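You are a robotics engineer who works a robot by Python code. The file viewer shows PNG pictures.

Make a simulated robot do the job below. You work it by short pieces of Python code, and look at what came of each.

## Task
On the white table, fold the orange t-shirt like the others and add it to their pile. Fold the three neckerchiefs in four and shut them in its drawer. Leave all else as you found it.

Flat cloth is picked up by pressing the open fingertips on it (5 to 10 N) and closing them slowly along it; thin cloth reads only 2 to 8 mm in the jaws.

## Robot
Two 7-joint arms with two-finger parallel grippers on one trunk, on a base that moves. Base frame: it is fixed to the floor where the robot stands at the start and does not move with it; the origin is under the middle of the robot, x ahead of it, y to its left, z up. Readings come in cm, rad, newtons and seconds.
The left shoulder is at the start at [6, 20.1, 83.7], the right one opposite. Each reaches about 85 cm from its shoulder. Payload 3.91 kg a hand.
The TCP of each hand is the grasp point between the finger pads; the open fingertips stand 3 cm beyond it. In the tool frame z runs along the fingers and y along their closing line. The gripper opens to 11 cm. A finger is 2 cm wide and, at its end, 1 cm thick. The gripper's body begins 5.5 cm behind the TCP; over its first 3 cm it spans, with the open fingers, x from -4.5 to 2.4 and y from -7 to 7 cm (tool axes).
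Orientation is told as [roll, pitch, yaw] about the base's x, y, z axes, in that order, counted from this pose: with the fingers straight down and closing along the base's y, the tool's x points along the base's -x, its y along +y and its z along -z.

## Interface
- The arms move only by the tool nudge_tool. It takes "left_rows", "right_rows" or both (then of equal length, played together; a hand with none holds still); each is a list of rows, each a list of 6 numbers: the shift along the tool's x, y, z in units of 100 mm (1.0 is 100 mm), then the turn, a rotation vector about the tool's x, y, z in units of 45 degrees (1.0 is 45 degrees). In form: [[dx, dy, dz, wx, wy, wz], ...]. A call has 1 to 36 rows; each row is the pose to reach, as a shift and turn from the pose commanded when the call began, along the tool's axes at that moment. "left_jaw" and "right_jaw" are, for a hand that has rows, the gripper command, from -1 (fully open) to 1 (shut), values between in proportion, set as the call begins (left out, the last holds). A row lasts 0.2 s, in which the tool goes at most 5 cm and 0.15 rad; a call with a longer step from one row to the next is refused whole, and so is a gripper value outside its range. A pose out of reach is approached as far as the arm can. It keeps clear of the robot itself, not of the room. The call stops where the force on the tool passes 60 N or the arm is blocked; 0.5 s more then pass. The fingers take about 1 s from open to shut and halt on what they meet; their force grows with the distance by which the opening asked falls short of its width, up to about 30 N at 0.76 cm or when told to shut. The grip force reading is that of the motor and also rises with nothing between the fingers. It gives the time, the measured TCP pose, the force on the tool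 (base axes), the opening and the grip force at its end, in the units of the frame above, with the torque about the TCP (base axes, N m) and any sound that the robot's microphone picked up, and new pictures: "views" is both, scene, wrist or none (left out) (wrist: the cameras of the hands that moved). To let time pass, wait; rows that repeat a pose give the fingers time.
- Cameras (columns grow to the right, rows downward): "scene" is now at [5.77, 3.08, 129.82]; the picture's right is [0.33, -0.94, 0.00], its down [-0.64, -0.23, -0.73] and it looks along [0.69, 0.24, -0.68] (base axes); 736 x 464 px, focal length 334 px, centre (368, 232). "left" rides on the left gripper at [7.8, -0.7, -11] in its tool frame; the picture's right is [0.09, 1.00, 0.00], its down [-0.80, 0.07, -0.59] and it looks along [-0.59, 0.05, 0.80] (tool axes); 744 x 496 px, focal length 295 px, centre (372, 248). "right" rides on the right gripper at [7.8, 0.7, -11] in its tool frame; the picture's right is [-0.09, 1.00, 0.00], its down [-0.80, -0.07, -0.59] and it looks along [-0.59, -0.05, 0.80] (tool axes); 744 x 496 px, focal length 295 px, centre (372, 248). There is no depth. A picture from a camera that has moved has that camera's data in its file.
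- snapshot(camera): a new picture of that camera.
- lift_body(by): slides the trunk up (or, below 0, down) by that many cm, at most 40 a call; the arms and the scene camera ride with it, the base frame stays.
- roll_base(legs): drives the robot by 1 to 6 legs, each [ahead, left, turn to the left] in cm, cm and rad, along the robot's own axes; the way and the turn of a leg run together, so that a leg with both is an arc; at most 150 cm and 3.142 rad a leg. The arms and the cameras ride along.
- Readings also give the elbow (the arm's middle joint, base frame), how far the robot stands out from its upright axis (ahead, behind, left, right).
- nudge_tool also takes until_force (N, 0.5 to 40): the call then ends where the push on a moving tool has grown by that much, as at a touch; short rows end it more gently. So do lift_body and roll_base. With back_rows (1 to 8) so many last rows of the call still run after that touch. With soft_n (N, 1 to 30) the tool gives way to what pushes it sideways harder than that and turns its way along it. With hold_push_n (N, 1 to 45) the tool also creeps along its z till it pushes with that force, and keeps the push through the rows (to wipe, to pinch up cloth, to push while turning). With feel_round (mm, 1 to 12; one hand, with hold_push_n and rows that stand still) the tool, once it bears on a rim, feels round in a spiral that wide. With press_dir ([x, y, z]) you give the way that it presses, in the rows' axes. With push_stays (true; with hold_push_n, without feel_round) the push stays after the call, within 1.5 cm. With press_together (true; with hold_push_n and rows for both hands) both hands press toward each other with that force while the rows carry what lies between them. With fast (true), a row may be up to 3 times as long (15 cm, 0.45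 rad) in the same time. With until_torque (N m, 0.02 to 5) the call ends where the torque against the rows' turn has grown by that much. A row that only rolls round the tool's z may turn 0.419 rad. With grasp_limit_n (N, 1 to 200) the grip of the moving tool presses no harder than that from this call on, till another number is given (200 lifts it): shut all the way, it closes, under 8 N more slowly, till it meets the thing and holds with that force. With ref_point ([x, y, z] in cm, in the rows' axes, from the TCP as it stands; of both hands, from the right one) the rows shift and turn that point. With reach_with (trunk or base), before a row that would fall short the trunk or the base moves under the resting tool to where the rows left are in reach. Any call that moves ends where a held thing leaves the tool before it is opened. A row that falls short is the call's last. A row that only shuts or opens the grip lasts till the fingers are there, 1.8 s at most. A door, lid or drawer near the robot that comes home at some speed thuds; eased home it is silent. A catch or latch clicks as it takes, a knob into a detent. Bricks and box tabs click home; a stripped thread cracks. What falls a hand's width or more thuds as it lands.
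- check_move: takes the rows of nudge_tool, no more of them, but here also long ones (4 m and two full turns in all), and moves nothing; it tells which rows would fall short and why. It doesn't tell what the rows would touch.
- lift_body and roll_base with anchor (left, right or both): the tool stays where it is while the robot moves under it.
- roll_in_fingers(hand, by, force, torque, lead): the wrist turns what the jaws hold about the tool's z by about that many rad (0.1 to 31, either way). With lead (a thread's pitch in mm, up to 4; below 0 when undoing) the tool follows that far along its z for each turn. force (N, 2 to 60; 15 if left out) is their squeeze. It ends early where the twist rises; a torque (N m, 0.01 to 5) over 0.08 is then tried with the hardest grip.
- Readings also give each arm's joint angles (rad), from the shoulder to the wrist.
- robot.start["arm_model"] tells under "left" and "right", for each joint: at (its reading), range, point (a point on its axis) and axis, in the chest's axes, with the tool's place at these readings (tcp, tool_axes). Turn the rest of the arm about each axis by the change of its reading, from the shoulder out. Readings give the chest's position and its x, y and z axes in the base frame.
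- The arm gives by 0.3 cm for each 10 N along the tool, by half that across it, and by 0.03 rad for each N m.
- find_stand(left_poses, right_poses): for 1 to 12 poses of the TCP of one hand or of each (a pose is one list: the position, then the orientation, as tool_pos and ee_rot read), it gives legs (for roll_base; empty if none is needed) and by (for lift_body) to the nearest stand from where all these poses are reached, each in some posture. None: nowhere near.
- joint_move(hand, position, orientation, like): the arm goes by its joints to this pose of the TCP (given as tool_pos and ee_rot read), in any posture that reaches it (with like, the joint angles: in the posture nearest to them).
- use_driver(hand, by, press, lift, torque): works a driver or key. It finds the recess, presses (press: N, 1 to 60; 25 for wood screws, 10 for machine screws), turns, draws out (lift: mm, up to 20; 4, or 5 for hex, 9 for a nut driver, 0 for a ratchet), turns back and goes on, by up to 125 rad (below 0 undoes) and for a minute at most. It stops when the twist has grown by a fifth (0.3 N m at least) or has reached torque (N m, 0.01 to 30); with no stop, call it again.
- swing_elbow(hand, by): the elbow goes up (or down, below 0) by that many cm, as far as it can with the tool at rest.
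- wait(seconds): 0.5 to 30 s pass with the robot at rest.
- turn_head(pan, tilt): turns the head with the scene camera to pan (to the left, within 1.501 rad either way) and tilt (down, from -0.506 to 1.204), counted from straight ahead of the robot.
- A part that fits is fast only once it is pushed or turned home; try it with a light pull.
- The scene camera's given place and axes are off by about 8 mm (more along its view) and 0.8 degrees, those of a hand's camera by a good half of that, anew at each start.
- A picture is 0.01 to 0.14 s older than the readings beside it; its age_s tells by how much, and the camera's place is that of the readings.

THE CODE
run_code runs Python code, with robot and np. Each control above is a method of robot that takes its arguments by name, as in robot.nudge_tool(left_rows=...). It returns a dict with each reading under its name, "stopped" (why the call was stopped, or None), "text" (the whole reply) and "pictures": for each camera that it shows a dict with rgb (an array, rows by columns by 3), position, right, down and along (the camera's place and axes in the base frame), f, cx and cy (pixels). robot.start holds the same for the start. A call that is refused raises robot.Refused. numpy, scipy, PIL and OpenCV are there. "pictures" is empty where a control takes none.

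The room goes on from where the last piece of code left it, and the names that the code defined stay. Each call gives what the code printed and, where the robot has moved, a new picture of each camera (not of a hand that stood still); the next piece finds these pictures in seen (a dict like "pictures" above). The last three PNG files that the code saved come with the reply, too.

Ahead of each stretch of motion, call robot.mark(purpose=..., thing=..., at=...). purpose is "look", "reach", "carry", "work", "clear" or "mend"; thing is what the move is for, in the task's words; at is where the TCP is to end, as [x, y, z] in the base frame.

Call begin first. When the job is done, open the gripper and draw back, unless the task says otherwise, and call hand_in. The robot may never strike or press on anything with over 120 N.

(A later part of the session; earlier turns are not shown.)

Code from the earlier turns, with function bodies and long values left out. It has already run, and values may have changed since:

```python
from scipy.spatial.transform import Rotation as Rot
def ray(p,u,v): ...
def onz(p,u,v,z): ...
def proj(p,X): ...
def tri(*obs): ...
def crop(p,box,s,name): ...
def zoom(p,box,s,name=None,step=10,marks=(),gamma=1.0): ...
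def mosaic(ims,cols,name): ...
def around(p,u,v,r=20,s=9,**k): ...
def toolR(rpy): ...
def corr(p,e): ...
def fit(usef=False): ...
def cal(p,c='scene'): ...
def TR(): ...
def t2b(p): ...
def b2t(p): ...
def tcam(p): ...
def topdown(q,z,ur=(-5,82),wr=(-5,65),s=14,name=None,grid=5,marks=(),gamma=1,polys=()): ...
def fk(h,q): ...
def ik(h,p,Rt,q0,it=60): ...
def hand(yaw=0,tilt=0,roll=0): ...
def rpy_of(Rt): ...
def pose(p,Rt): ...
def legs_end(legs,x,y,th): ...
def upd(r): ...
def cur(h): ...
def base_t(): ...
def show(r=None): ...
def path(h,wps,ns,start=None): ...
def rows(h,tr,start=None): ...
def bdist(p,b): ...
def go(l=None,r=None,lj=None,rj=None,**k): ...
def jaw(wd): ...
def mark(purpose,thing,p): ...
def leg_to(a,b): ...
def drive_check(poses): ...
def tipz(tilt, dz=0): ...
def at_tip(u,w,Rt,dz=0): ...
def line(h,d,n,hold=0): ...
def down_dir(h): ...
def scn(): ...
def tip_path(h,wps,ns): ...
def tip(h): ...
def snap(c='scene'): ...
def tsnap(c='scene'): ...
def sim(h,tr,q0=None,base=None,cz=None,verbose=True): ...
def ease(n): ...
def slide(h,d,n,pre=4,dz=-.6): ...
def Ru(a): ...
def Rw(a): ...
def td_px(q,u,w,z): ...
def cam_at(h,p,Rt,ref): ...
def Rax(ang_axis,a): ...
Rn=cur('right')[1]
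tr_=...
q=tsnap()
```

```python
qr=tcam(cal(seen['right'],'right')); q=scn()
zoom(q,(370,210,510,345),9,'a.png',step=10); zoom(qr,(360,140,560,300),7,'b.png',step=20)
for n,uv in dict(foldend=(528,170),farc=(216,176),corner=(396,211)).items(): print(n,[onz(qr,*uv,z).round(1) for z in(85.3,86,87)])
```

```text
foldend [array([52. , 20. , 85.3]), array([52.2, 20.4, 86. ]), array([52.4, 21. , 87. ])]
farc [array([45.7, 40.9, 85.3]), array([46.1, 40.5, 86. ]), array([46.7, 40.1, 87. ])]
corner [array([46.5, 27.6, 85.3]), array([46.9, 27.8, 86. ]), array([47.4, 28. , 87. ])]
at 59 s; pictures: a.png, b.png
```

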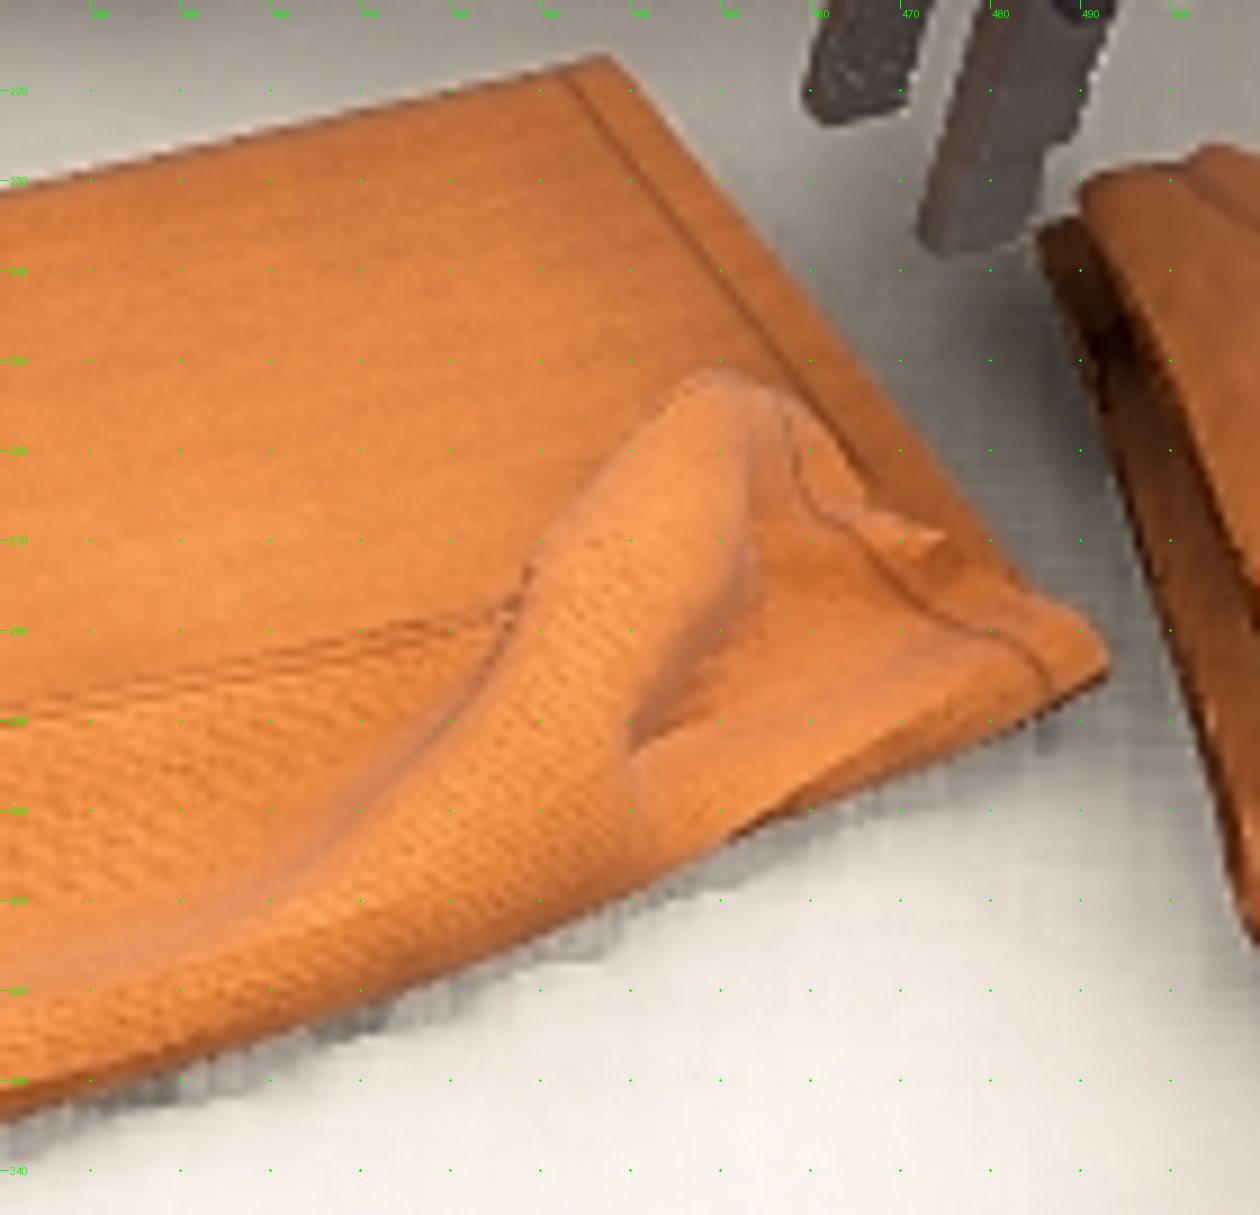

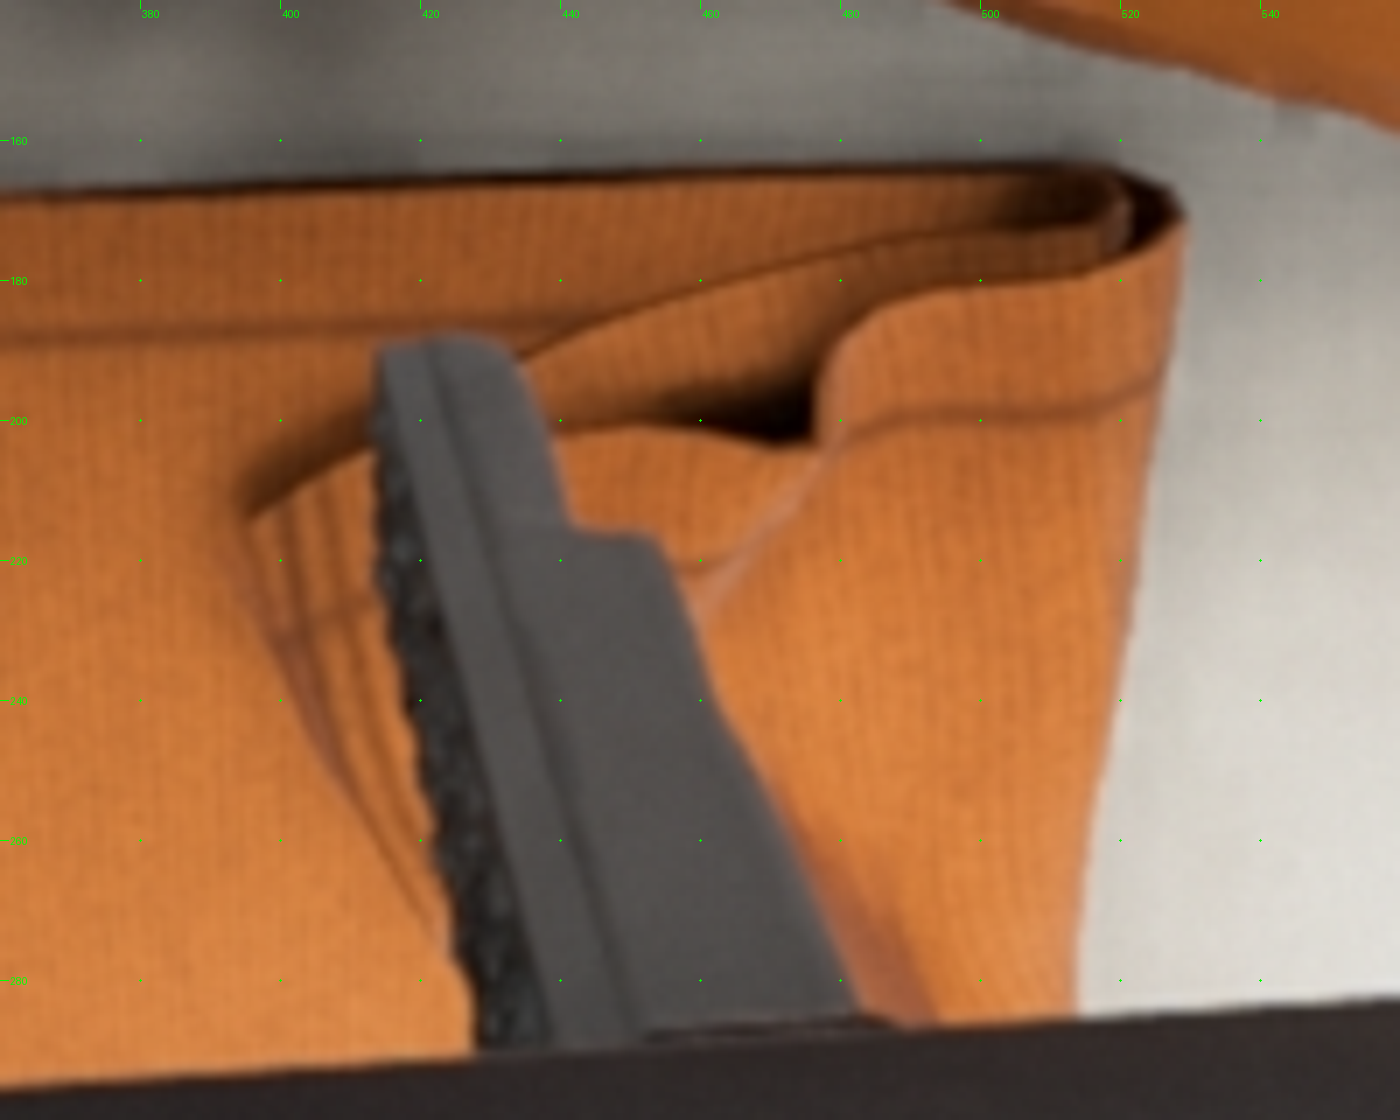

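```python
mark('reach','orange t-shirt: far sleeve and hem corner',[44.7,39,88.3])
res=upd(robot.lift_body(by=12,anchor='both')); show()
ql=tsnap('left'); qr=tsnap('right'); q=tsnap()
topdown(ql,85.3,ur=(5,28),wr=(25,45),s=30,name='a.png',grid=1);topdown(q,85.4,ur=(-3,60),wr=(-2,50),s=17,name='b.png')
print([onz(ql,*uv,85.3).round(2) for uv in[(521,93),(450,246)]],onz(qr,216,176,85.3))
```

```text
left [15.47 30.05 92.81] ytr [-94.8  -0.   -0.3] F [ 0.3 -0.  -0.1] jaw 3.29 0.1 elb [  3.   2. 121.] q [-0.04  0.66  0.26  1.3  -0.52  1.33 -1.23]
right [49.55 29.5  93.91] ytr [110.1  -0.   -1.7] F [-0.1 -0.2  0.5] jaw 3.26 0.1 elb [ 59.   0. 123.] q [-0.12  0.59  0.09  1.34 -0.41  1.27 -1.61]
t 61.4 base [ 30.983 -24.515   1.562] chest z 95.69
[array([11.04, 38.55, 85.3 ]), array([21.46, 36.37, 85.3 ])] [45.765 40.821 85.3  ]
at 61 s; pictures: scene, a.png, b.png
```

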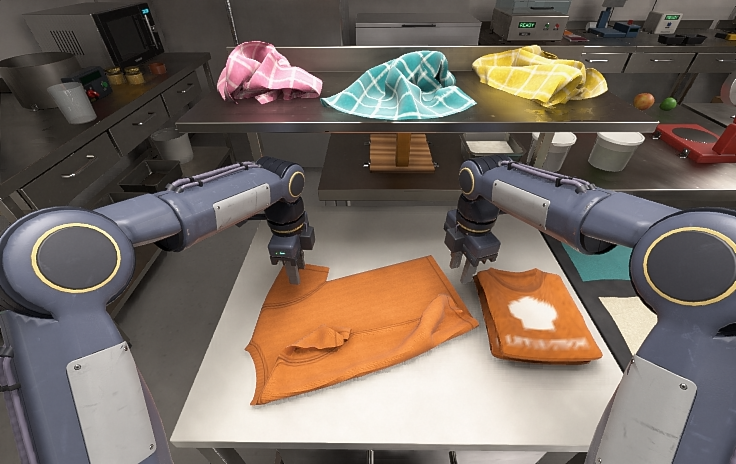

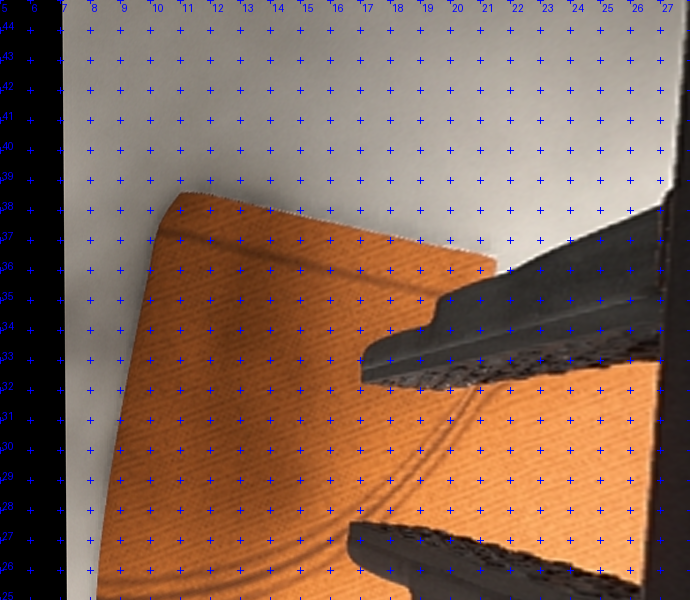

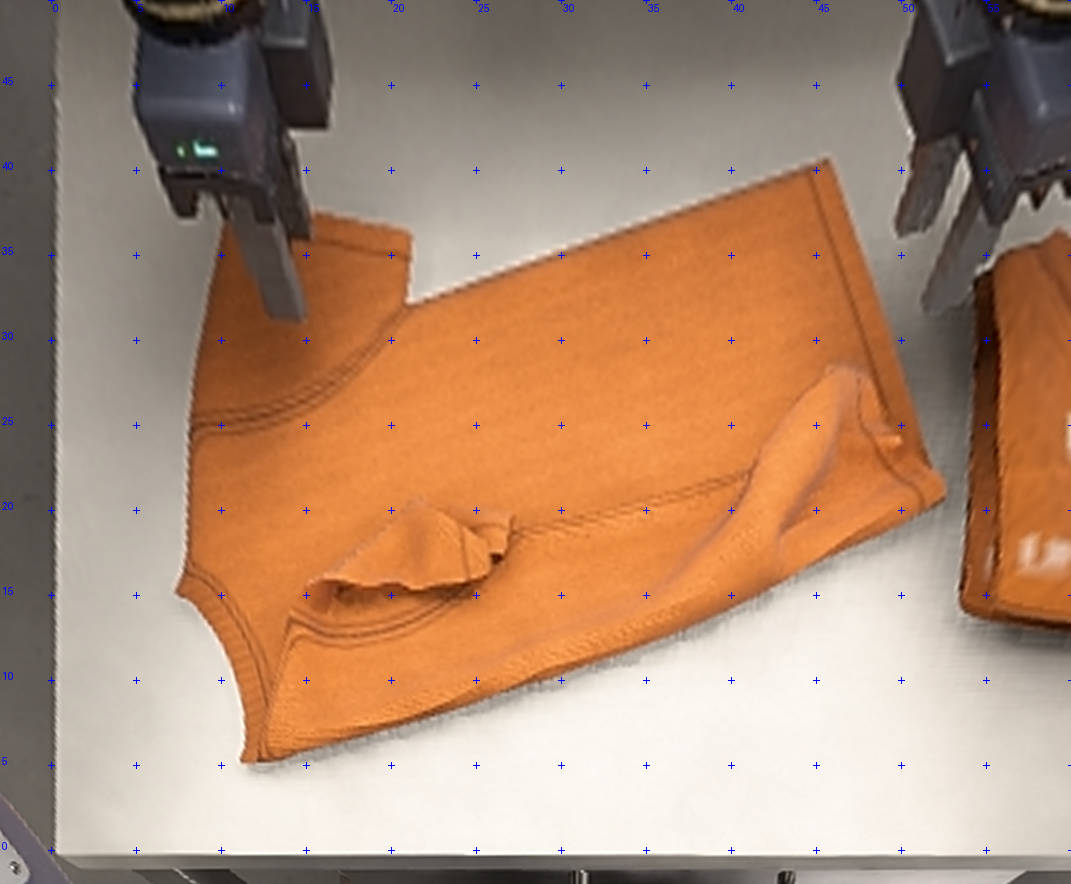

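```python
zoom(q,(270,310,370,370),13,'a.png',step=10); zoom(ql,(0,120,260,310),5.3,'b.png',step=20)
```

```text
at 61 s; pictures: a.png, b.png
```

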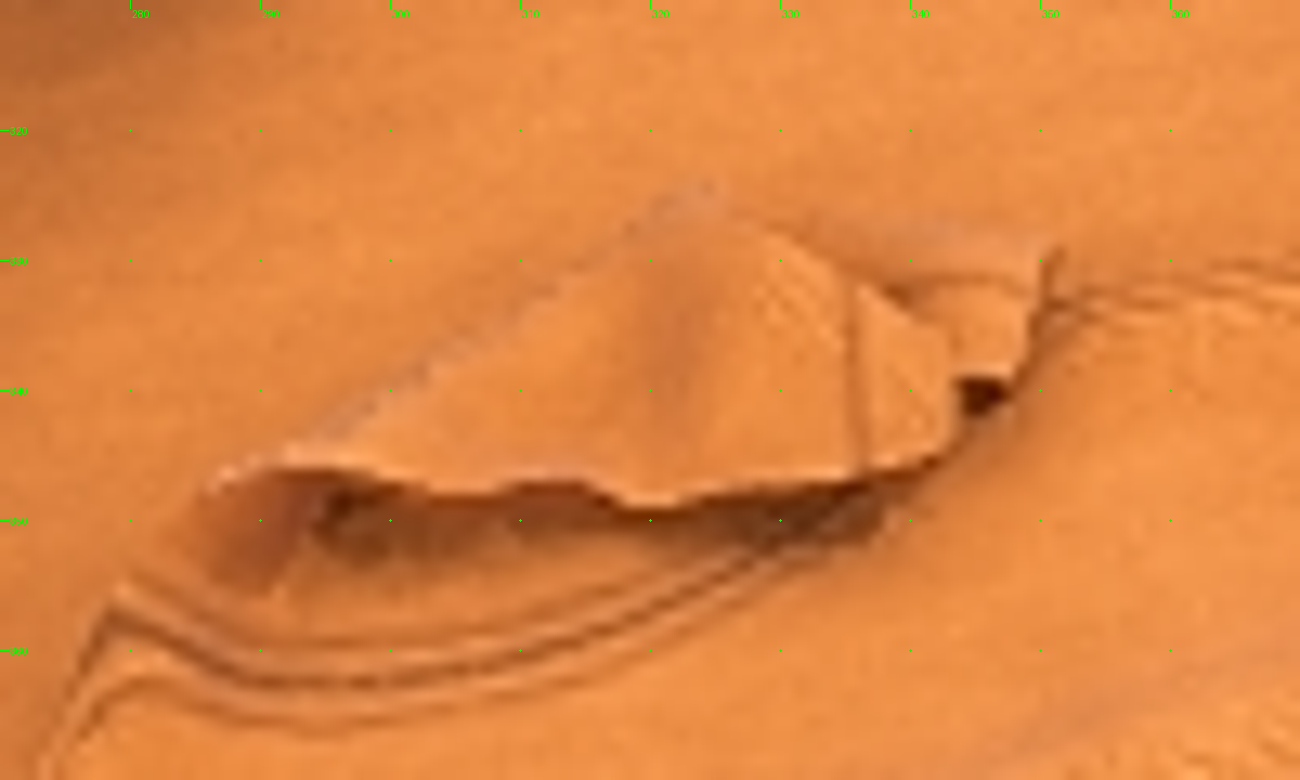

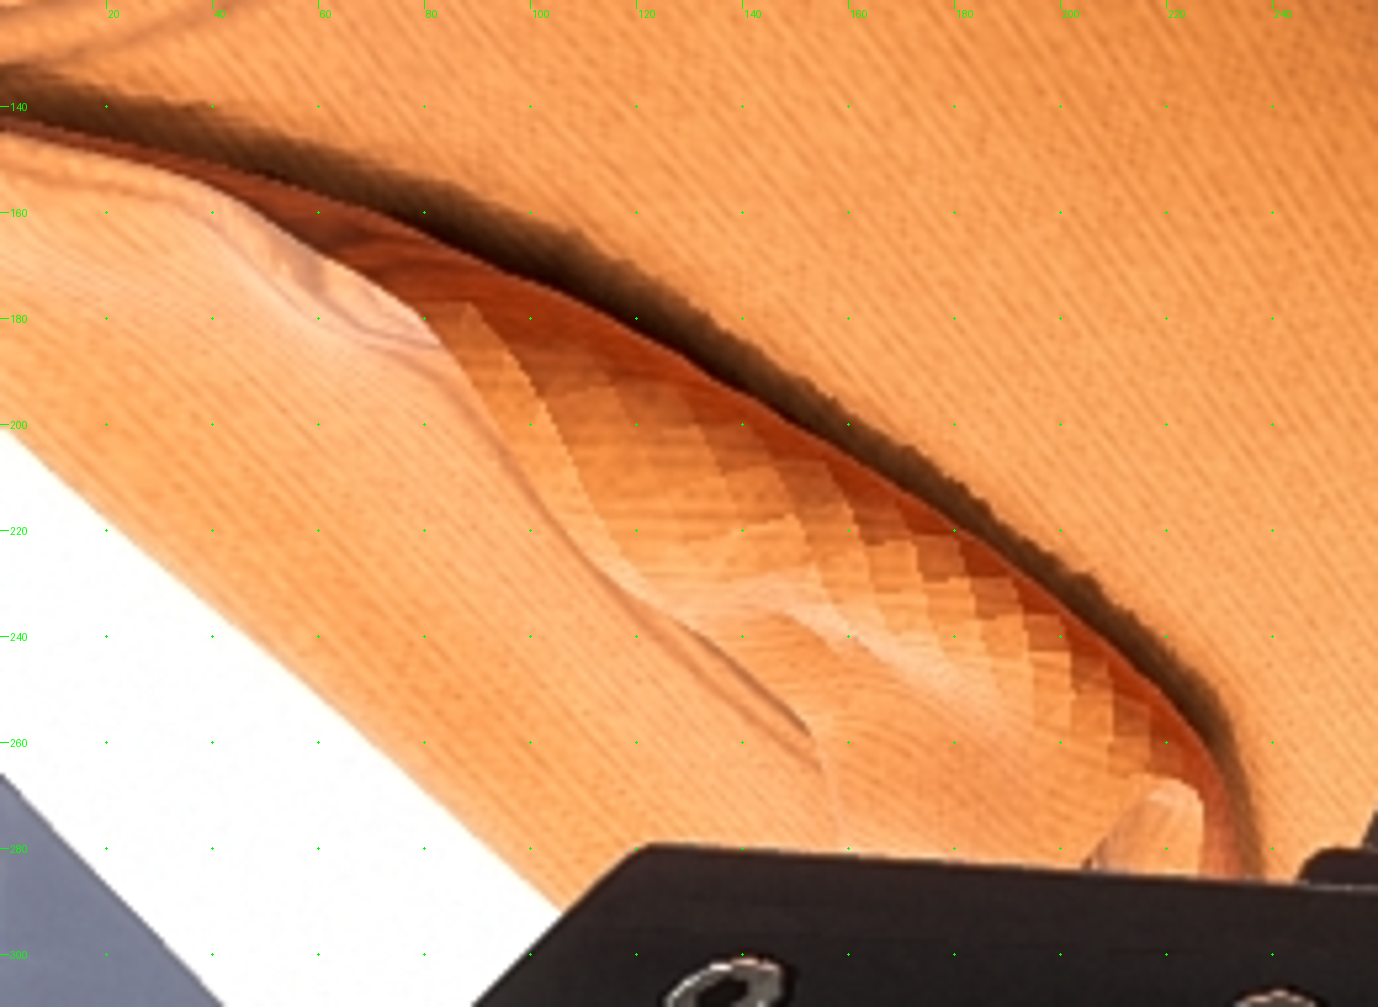

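```python
print(tri((q,320,348.5),(ql,152,259)))
print(tri((q,313,347),(ql,128,236)))
print(tri((q,293,345.5),(ql,87,178)))
print(tri((q,323,326),(ql,195,256)))
print(tri((q,336,339),(ql,220,269)))
for z in (86,87,88,89): print(z,onz(q,320,348.5,z).round(1),onz(ql,152,259,z).round(1),'| crest',onz(q,323,325,z).round(1),proj(ql,onz(q,323,325,z)).round(0))
```

```text
(array([21.748, 14.573, 86.831]), [array([-0.,  0.]), array([-0.,  0.])])
(array([20.026, 14.359, 87.18 ]), [array([-2.8,  1.5]), array([6.6, 6.4])])
(array([16.059, 14.414, 87.496]), [array([-4.7,  1.7]), array([13.3, 12.6])])
(array([21.443, 18.517, 87.518]), [array([-2.5,  1.8]), array([5.7, 6.3])])
(array([24.322, 17.837, 84.828]), [array([ 0.2, -0.2]), array([-0.5, -0.5])])
86 [21.6 15.1 86. ] [22.4 13.8 86. ] | crest [21.6 20.2 86. ] [233. 251.]
87 [21.8 14.5 87. ] [21.6 14.7 87. ] | crest [21.8 19.5 87. ] [219. 261.]
88 [21.9 13.9 88. ] [20.8 15.7 88. ] | crest [21.9 18.8 88. ] [204. 272.]
89 [22.1 13.3 89. ] [20.  16.6 89. ] | crest [22.1 18.1 89. ] [188. 284.]
at 61 s; pictures: none, as the robot has not moved
```

```python
QL=Rax(-11.8,-3)@hand(-101.8); QR=Rax(20,-3)@hand(110)
tl=tip_path('left',[(15.2,34.5,3,Rax(-11.8,0)@hand(-100)),(15.13,36.38,0.9,QL)],[3,3])
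tr_=tip_path('right',[(46,36,3,Rax(20,2)@hand(110)),(44.86,39.15,0.9,QR)],[3,3])
sim('left',tl);sim('right',tr_); print(robot.check_move(left_rows=rows('left',tl),right_rows=rows('right',tr_))['text'])
mark('reach','orange t-shirt: far sleeve and hem corner',tr_[-1][0])
res=go(tl,tr_)
```

```text
left ikerr 0.00 reach 53..58 dq 0.09 j6 1.35..1.44 {'shelf': (2.1, 'wrist', 0)} q [-0.03  0.93  0.26  0.95 -0.55  1.44 -1.44]
right ikerr 0.00 reach 53..61 dq 0.12 j6 1.29..1.51 {'shelf': (1.6, 'wrist', 0)} q [-0.17  1.07  0.07  0.7  -0.42  1.51 -1.66]
every row is in reach
left [15.2  36.53 88.87] ytr [-102.    -0.1   -2.9] F [ 0.4 -0.4  0.1] jaw 3.29 0.1 elb [  5.   8. 115.] q [-0.04  0.92  0.26  0.97 -0.55  1.43 -1.44]
right [44.83 39.35 88.88] ytr [110.   -0.    2.8] F [-0.1  0.2 -0.2] jaw 3.26 0.1 elb [ 53.  10. 113.] q [-0.17  1.04  0.08  0.74 -0.42  1.5  -1.65]
>> left joints allow a turn about the tool's z of: [1.745, -4.887]
>> right joints allow a turn about the tool's z of: [4.887, -1.396]
t 63.0 base [ 30.983 -24.515   1.562] chest z 95.69
at 63 s; pictures: scene, right, left
```

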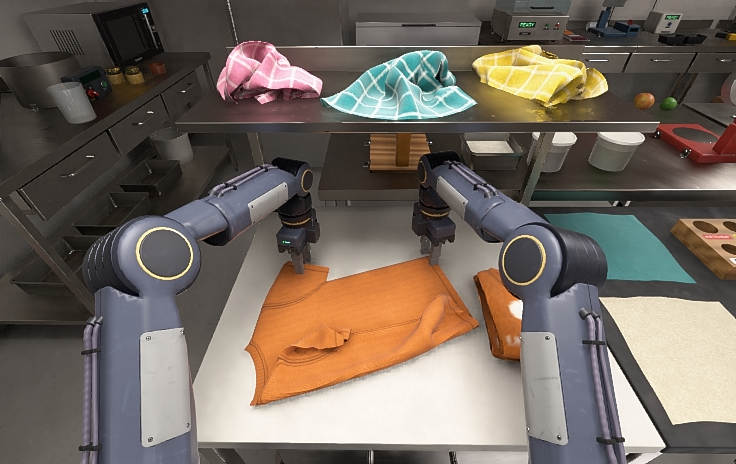

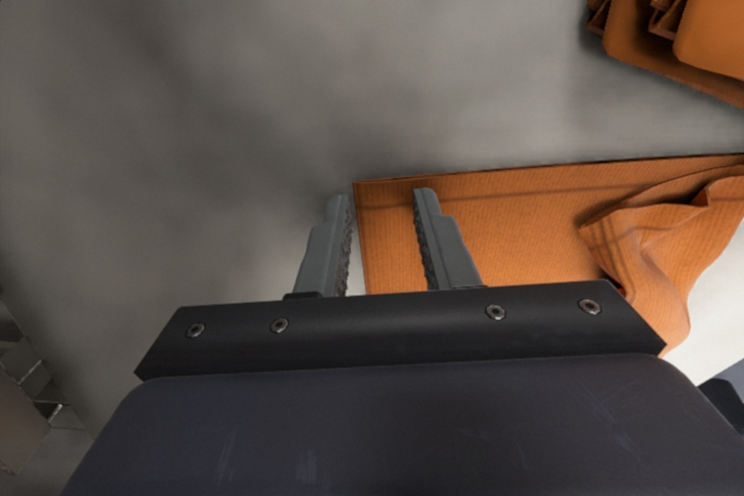

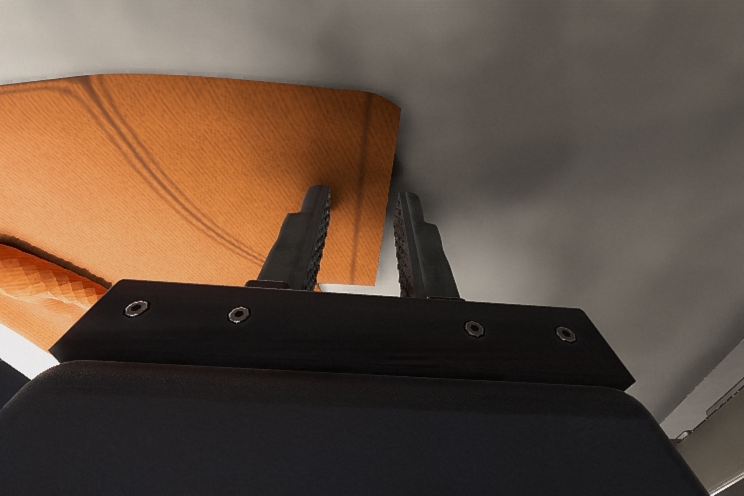

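```python
def pinch(hs,inward,force=7,dz=-.6,shift=1.3):
    """press, then shut while following the inner finger. inward: {hand: unit vector}"""
    a={h:line(h,[0,0,dz],1,4) for h in hs}
    go(a.get('left'),a.get('right'),hold_push_n=force)
    b={}
    for h in hs:
        p,Rt=cur(h); b[h]=[(p+np.r_[inward[h],0]*shift*k,Rt) for k in (0.05,.25,.5,.75,1,1)]
    return go(b.get('left'),b.get('right'),lj=1 if 'left' in hs else None,rj=1 if 'right' in hs else None,hold_push_n=force,grasp_limit_n=7.5)
def ang(a): return np.array([np.cos(np.radians(a)),np.sin(np.radians(a))])
mark('work','orange t-shirt: pinch up the far side',cur('right')[0]-[0,0,.6])
res=pinch(('left','right'),{'left':-ang(78.2),'right':-ang(110)},shift=1.2)
ql=tsnap('left'); qr=tsnap('right')
mosaic([zoom(ql,(280,90,460,300),4,step=50),zoom(qr,(290,120,470,330),4,step=50)],2,'a.png')
```

```text
left [15.17 36.55 88.19] ytr [-102.    -0.    -2.8] F [ 0.3 -1.6  8.5] jaw 3.26 0.1 elb [  5.   9. 115.] q [-0.03  0.92  0.26  0.98 -0.56  1.41 -1.44]
right [44.81 39.35 88.12] ytr [109.9  -0.2   2.8] F [-0.3  1.9  7.9] jaw 3.22 0.1 elb [ 53.  10. 113.] q [-0.16  1.05  0.08  0.74 -0.42  1.48 -1.64]
>> left joints allow a turn about the tool's z of: [1.745, -4.887]
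>> right joints allow a turn about the tool's z of: [4.887, -1.396]
t 64.3 base [ 30.988 -24.506   1.562] chest z 95.69
left [14.93 35.45 88.25] ytr [-101.7    0.1   -2.6] F [-0.1  1.2  6.6] jaw 0.41 9.7 elb [  4.   8. 116.] q [-0.02  0.88  0.26  1.05 -0.55  1.38 -1.42]
right [45.18 38.23 88.2 ] ytr [109.8  -0.2   2.5] F [-0.1  2.   8.2] jaw 0.33 9.9 elb [ 54.   9. 114.] q [-0.16  1.    0.08  0.84 -0.42  1.43 -1.62]
>> left joints allow a turn about the tool's z of: [1.745, -5.061]
>> right joints allow a turn about the tool's z of: [5.061, -1.396]
t 67.9 base [ 30.988 -24.506   1.562] chest z 95.69
at 68 s; pictures: scene, right, left, a.png
```

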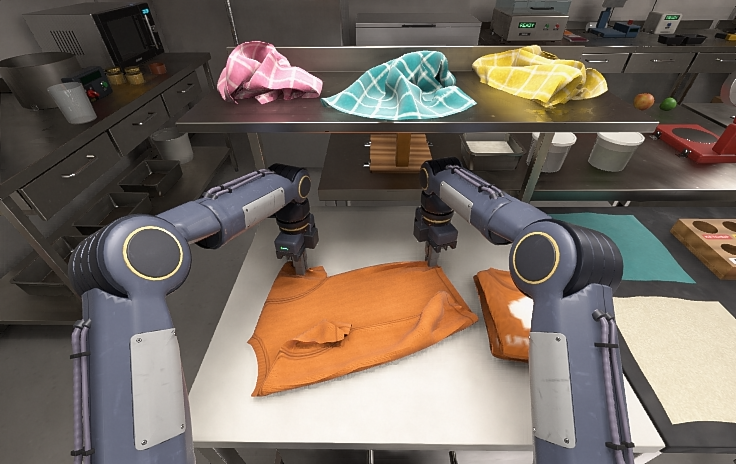

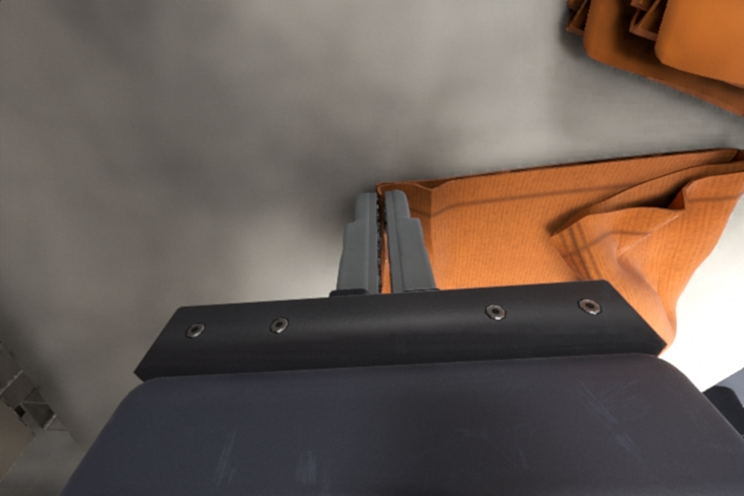

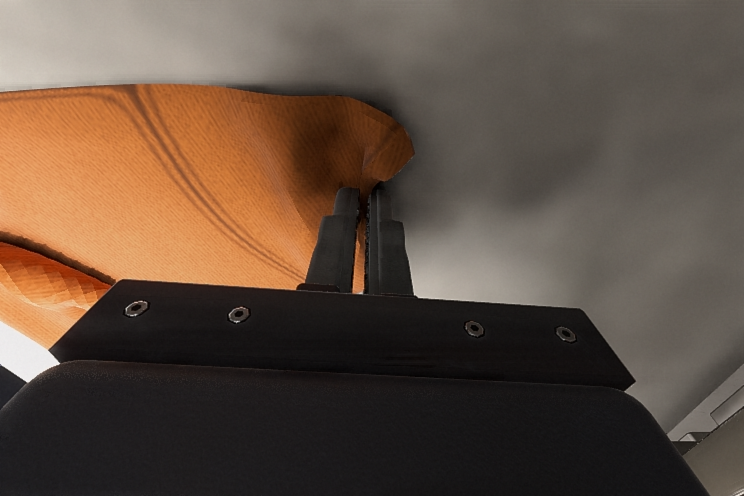

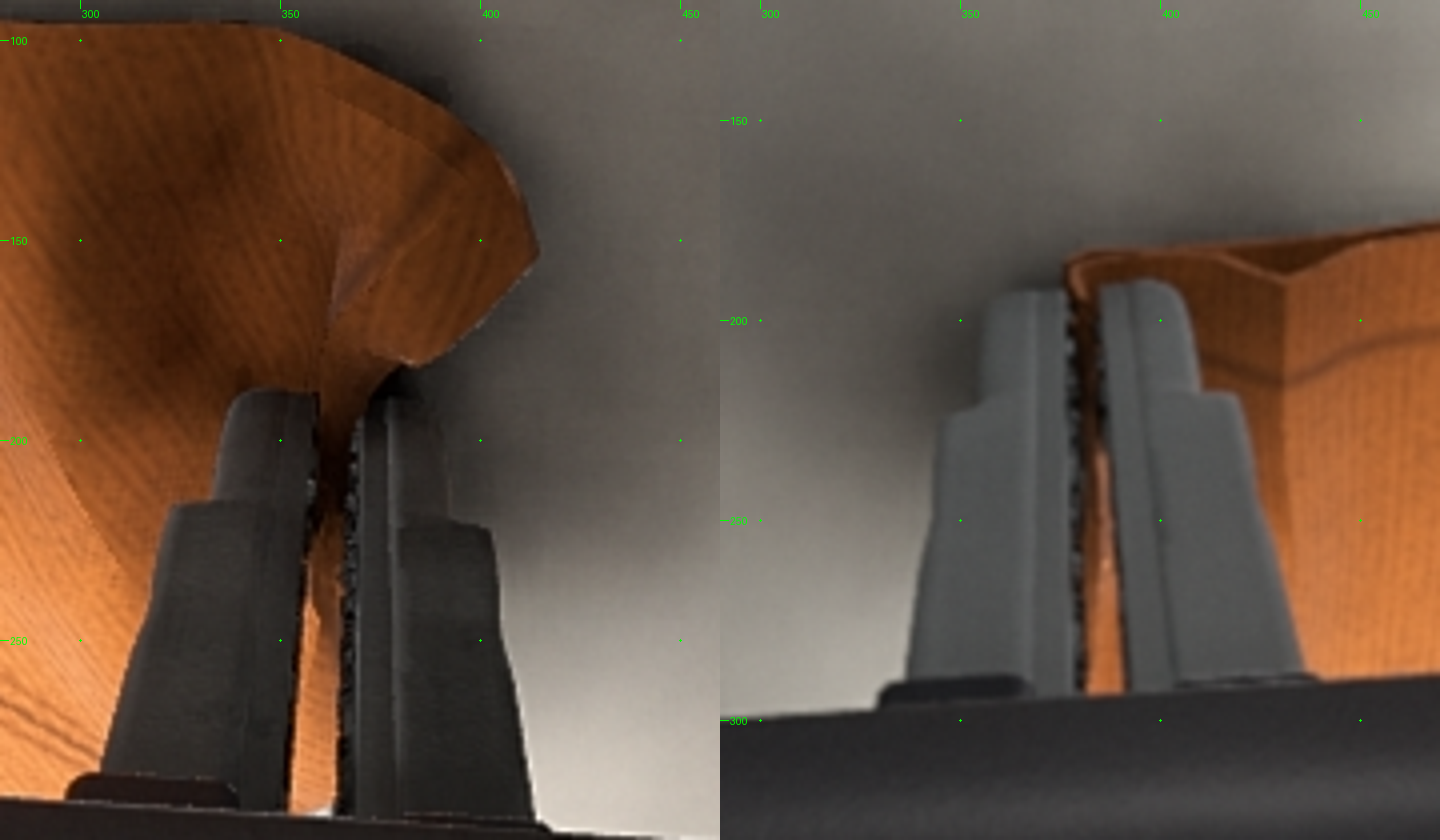

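```python
q=scn(); topdown(q,85.6,ur=(-3,60),wr=(-2,50),s=20,name='b.png',marks=[tip('left'),tip('right')]); print(tip('left'),tip('right'))
```

```text
[14.912 35.313  0.303] [45.235 38.11   0.253]
at 68 s; pictures: b.png
```

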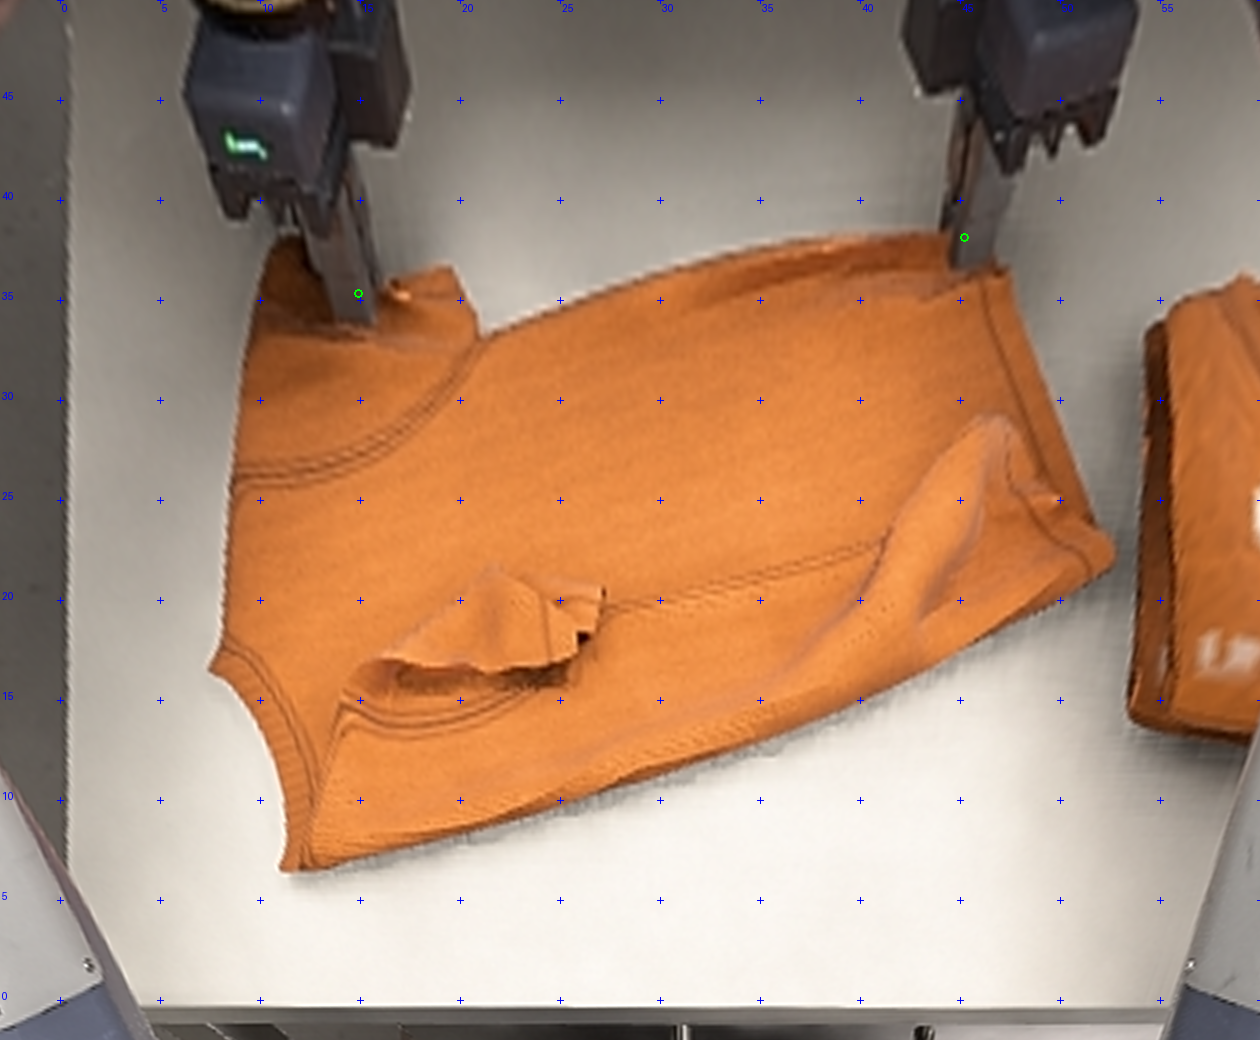

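```python
O=np.array([21.1,33.1]); av=ang(19.3); bv=ang(109.3)
def ab(al,be): return O+av*al+bv*be
def lean(dirang,a): return Rax(dirang-90,a)   # fingers point toward dirang by a degrees
tl=tip_path('left',[(*ab(-5.1,0.5),4.5,lean(95,3)@hand(-95)),(*ab(-5.1,-6,),8.5,lean(110,14)@hand(-73)),(*ab(-5.1,-13.2),5.2,lean(135,34)@hand(-45))],[3,5,6])
tr_=tip_path('right',[(*ab(24.4,-4.6),2.2,lean(110,4)@hand(110)),(*ab(24.4,-7.2),3.8,lean(110,18)@hand(110)),(*ab(24.4,-10.0),3.0,lean(110,36)@hand(110))],[3,5,6])
sim('left',tl);sim('right',tr_); print(robot.check_move(left_rows=rows('left',tl),right_rows=rows('right',tr_))['text'])
print(np.abs(np.diff(np.array(rows('left',tl)),axis=0)).max(0))
```

```text
left ikerr 0.00 reach 37..55 dq 0.18 j6 1.09..1.35 {'shelf': (2.2, 'wrist', 2)} q [-0.64  0.48  0.04  1.94 -1.    1.15  0.46]
right ikerr 0.00 reach 39..59 dq 0.10 j6 0.33..1.38 {'shelf': (3.2, 'fore', 2)} q [-0.03  0.42  0.07  1.85 -0.51  0.33 -1.51]
every row is in reach
[0.081 0.127 0.138 0.065 0.045 0.099]
at 68 s; pictures: scene
```

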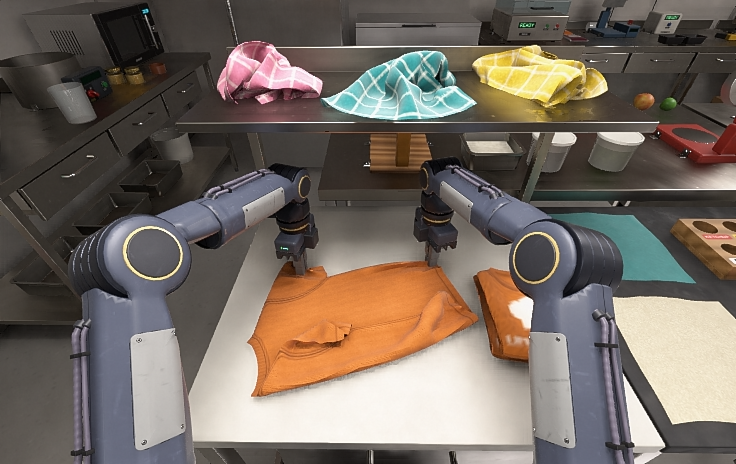

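```python
mark('work','orange t-shirt: fold the far side in',tl[-1][0])
res=go(tl,tr_,lj=1,rj=1,grasp_limit_n=20)
q=tsnap(); topdown(q,86,ur=(-3,60),wr=(-2,50),s=20,name='b.png',polys=[[ab(-15,-6.3),ab(27,-7.8)]])
```

```text
left [21.76 17.61 92.33] ytr [-45.2  -0.4  34.1] F [ 0.1 -0.8  0.2] jaw 0.33 16.0 elb [ 10.  -6. 127.] q [-0.64  0.47  0.04  1.96 -1.01  1.15  0.46]
right [48.14 30.06 90.12] ytr [109.8   0.3 -35.5] F [-0.3  0.3  0.3] jaw 0.26 16.0 elb [ 62.  -5. 125.] q [-0.04  0.42  0.07  1.86 -0.51  0.34 -1.5 ]
>> left joints allow a turn about the tool's z of: [3.491, -2.618]
>> right joints allow a turn about the tool's z of: [5.934, -1.92]
t 71.4 base [ 30.988 -24.506   1.562] chest z 95.69
at 71 s; pictures: scene, right, left, b.png
```

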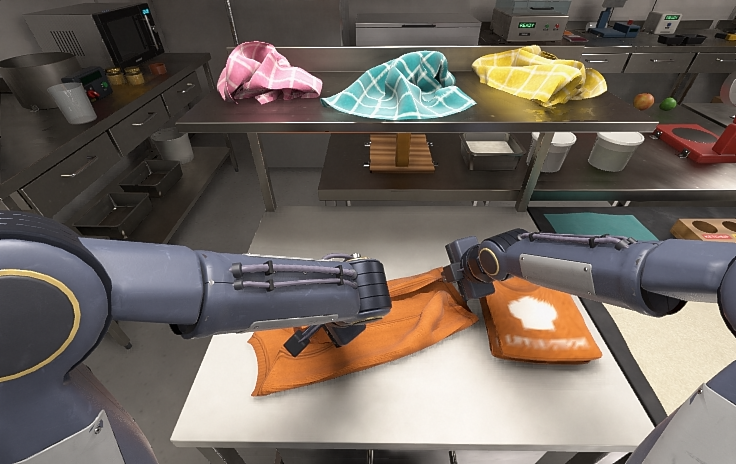

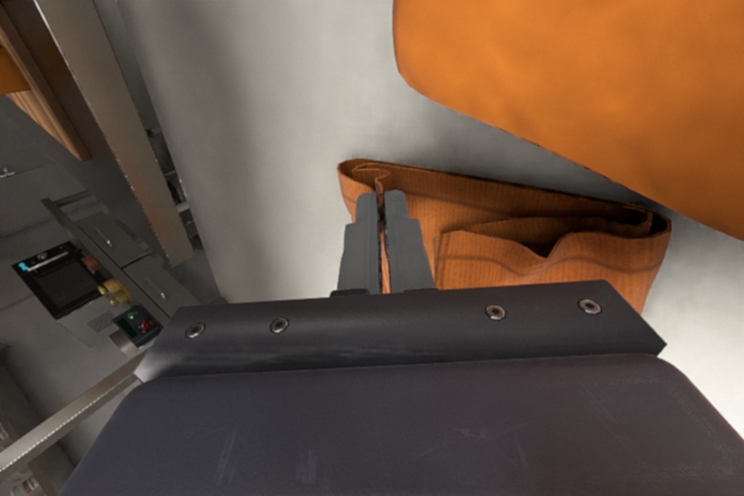

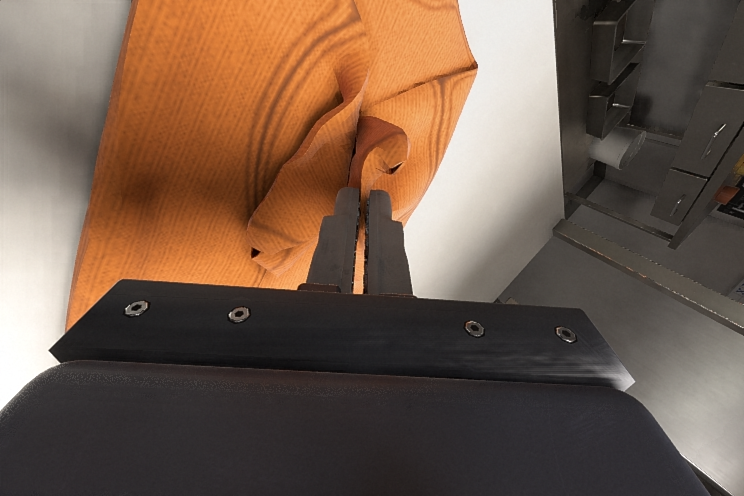

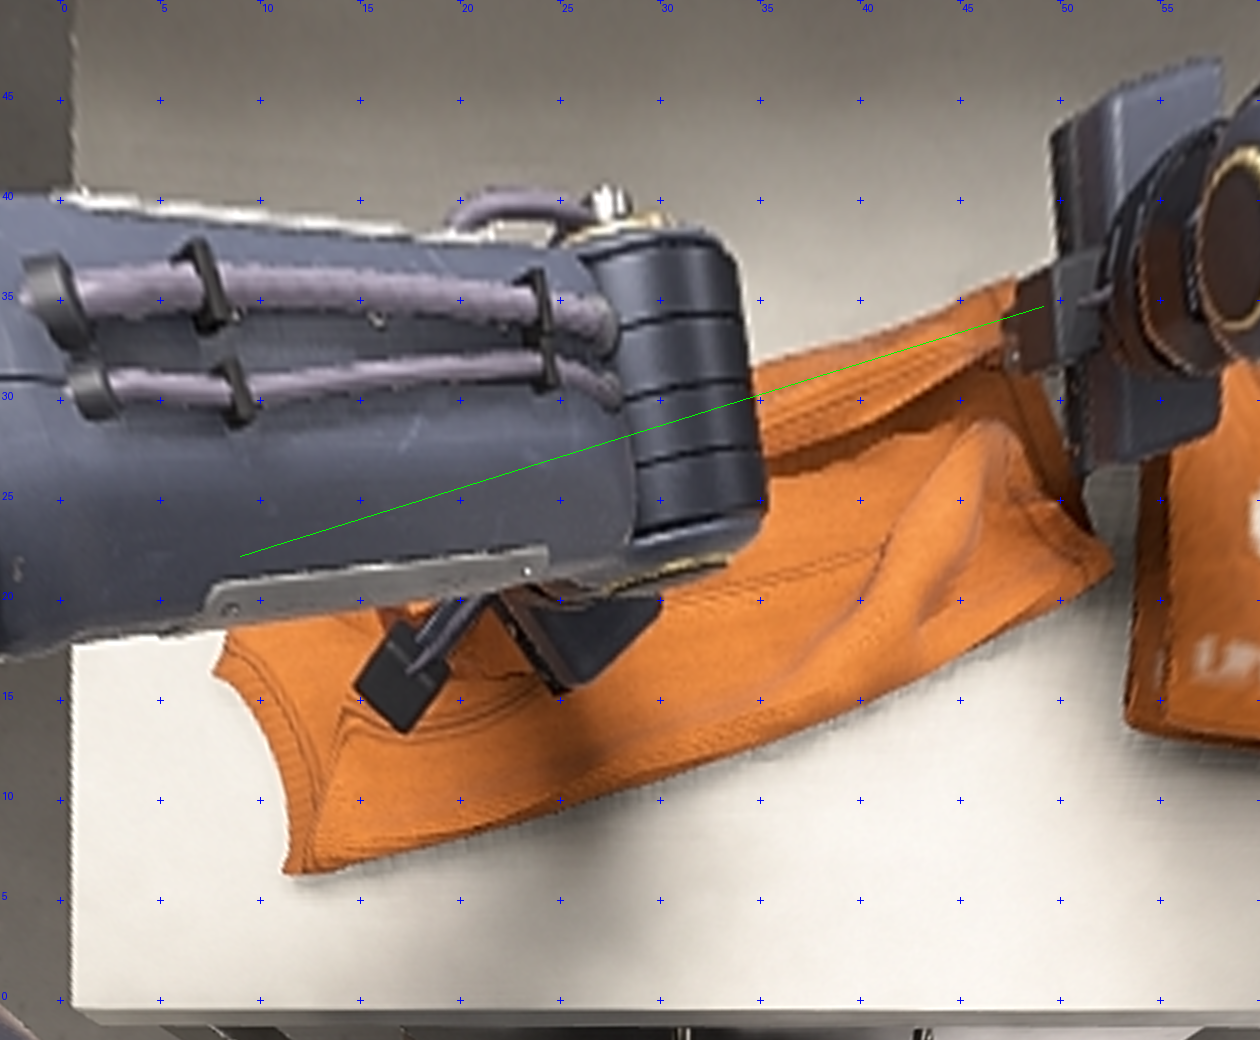

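```python
ql=tcam(cal(seen['left'],'left')); qr=tcam(cal(seen['right'],'right'))
def toab(p): d=p[:2]-O; return np.array([d@av,d@bv]).round(1)
for n,c,uv in [('L foldend',ql,(477,67)),('L fold',ql,(440,160)),('L fold2',ql,(405,225)),('L near',ql,(133,0)),('L near2',ql,(68,320)),('R far',qr,(338,166)),('R near',qr,(671,222))]:
    print(n,[toab(onz(c,*uv,z)) for z in(85.5,86,87,88)])
zoom(ql,(220,0,520,300),4,'a.png',step=50); zoom(qr,(310,130,690,330),3.7,'b.png',step=50)
```

```text
L foldend [array([-15.4,  -5.5]), array([-15.2,  -6.1]), array([-14.7,  -7.2]), array([-14.3,  -8.4])]
L fold [array([-9. , -4.2]), array([-9. , -4.8]), array([-9. , -6.1]), array([-8.9, -7.3])]
L fold2 [array([-3.2, -4.2]), array([-3.3, -4.8]), array([-3.7, -6.1]), array([-4. , -7.3])]
L near [array([ -8.7, -23.1]), array([ -8.6, -23.1]), array([ -8.6, -23.1]), array([ -8.6, -23.2])]
L near2 [array([  5.6, -23.6]), array([  5.1, -23.6]), array([  4.2, -23.6]), array([  3.3, -23.6])]
R far [array([25.2, -5.2]), array([25.5, -5.6]), array([26. , -6.6]), array([26.5, -7.6])]
R near [array([ 25.7, -21.3]), array([ 25.9, -21.2]), array([ 26.4, -21. ]), array([ 26.9, -20.8])]
at 71 s; pictures: a.png, b.png
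```

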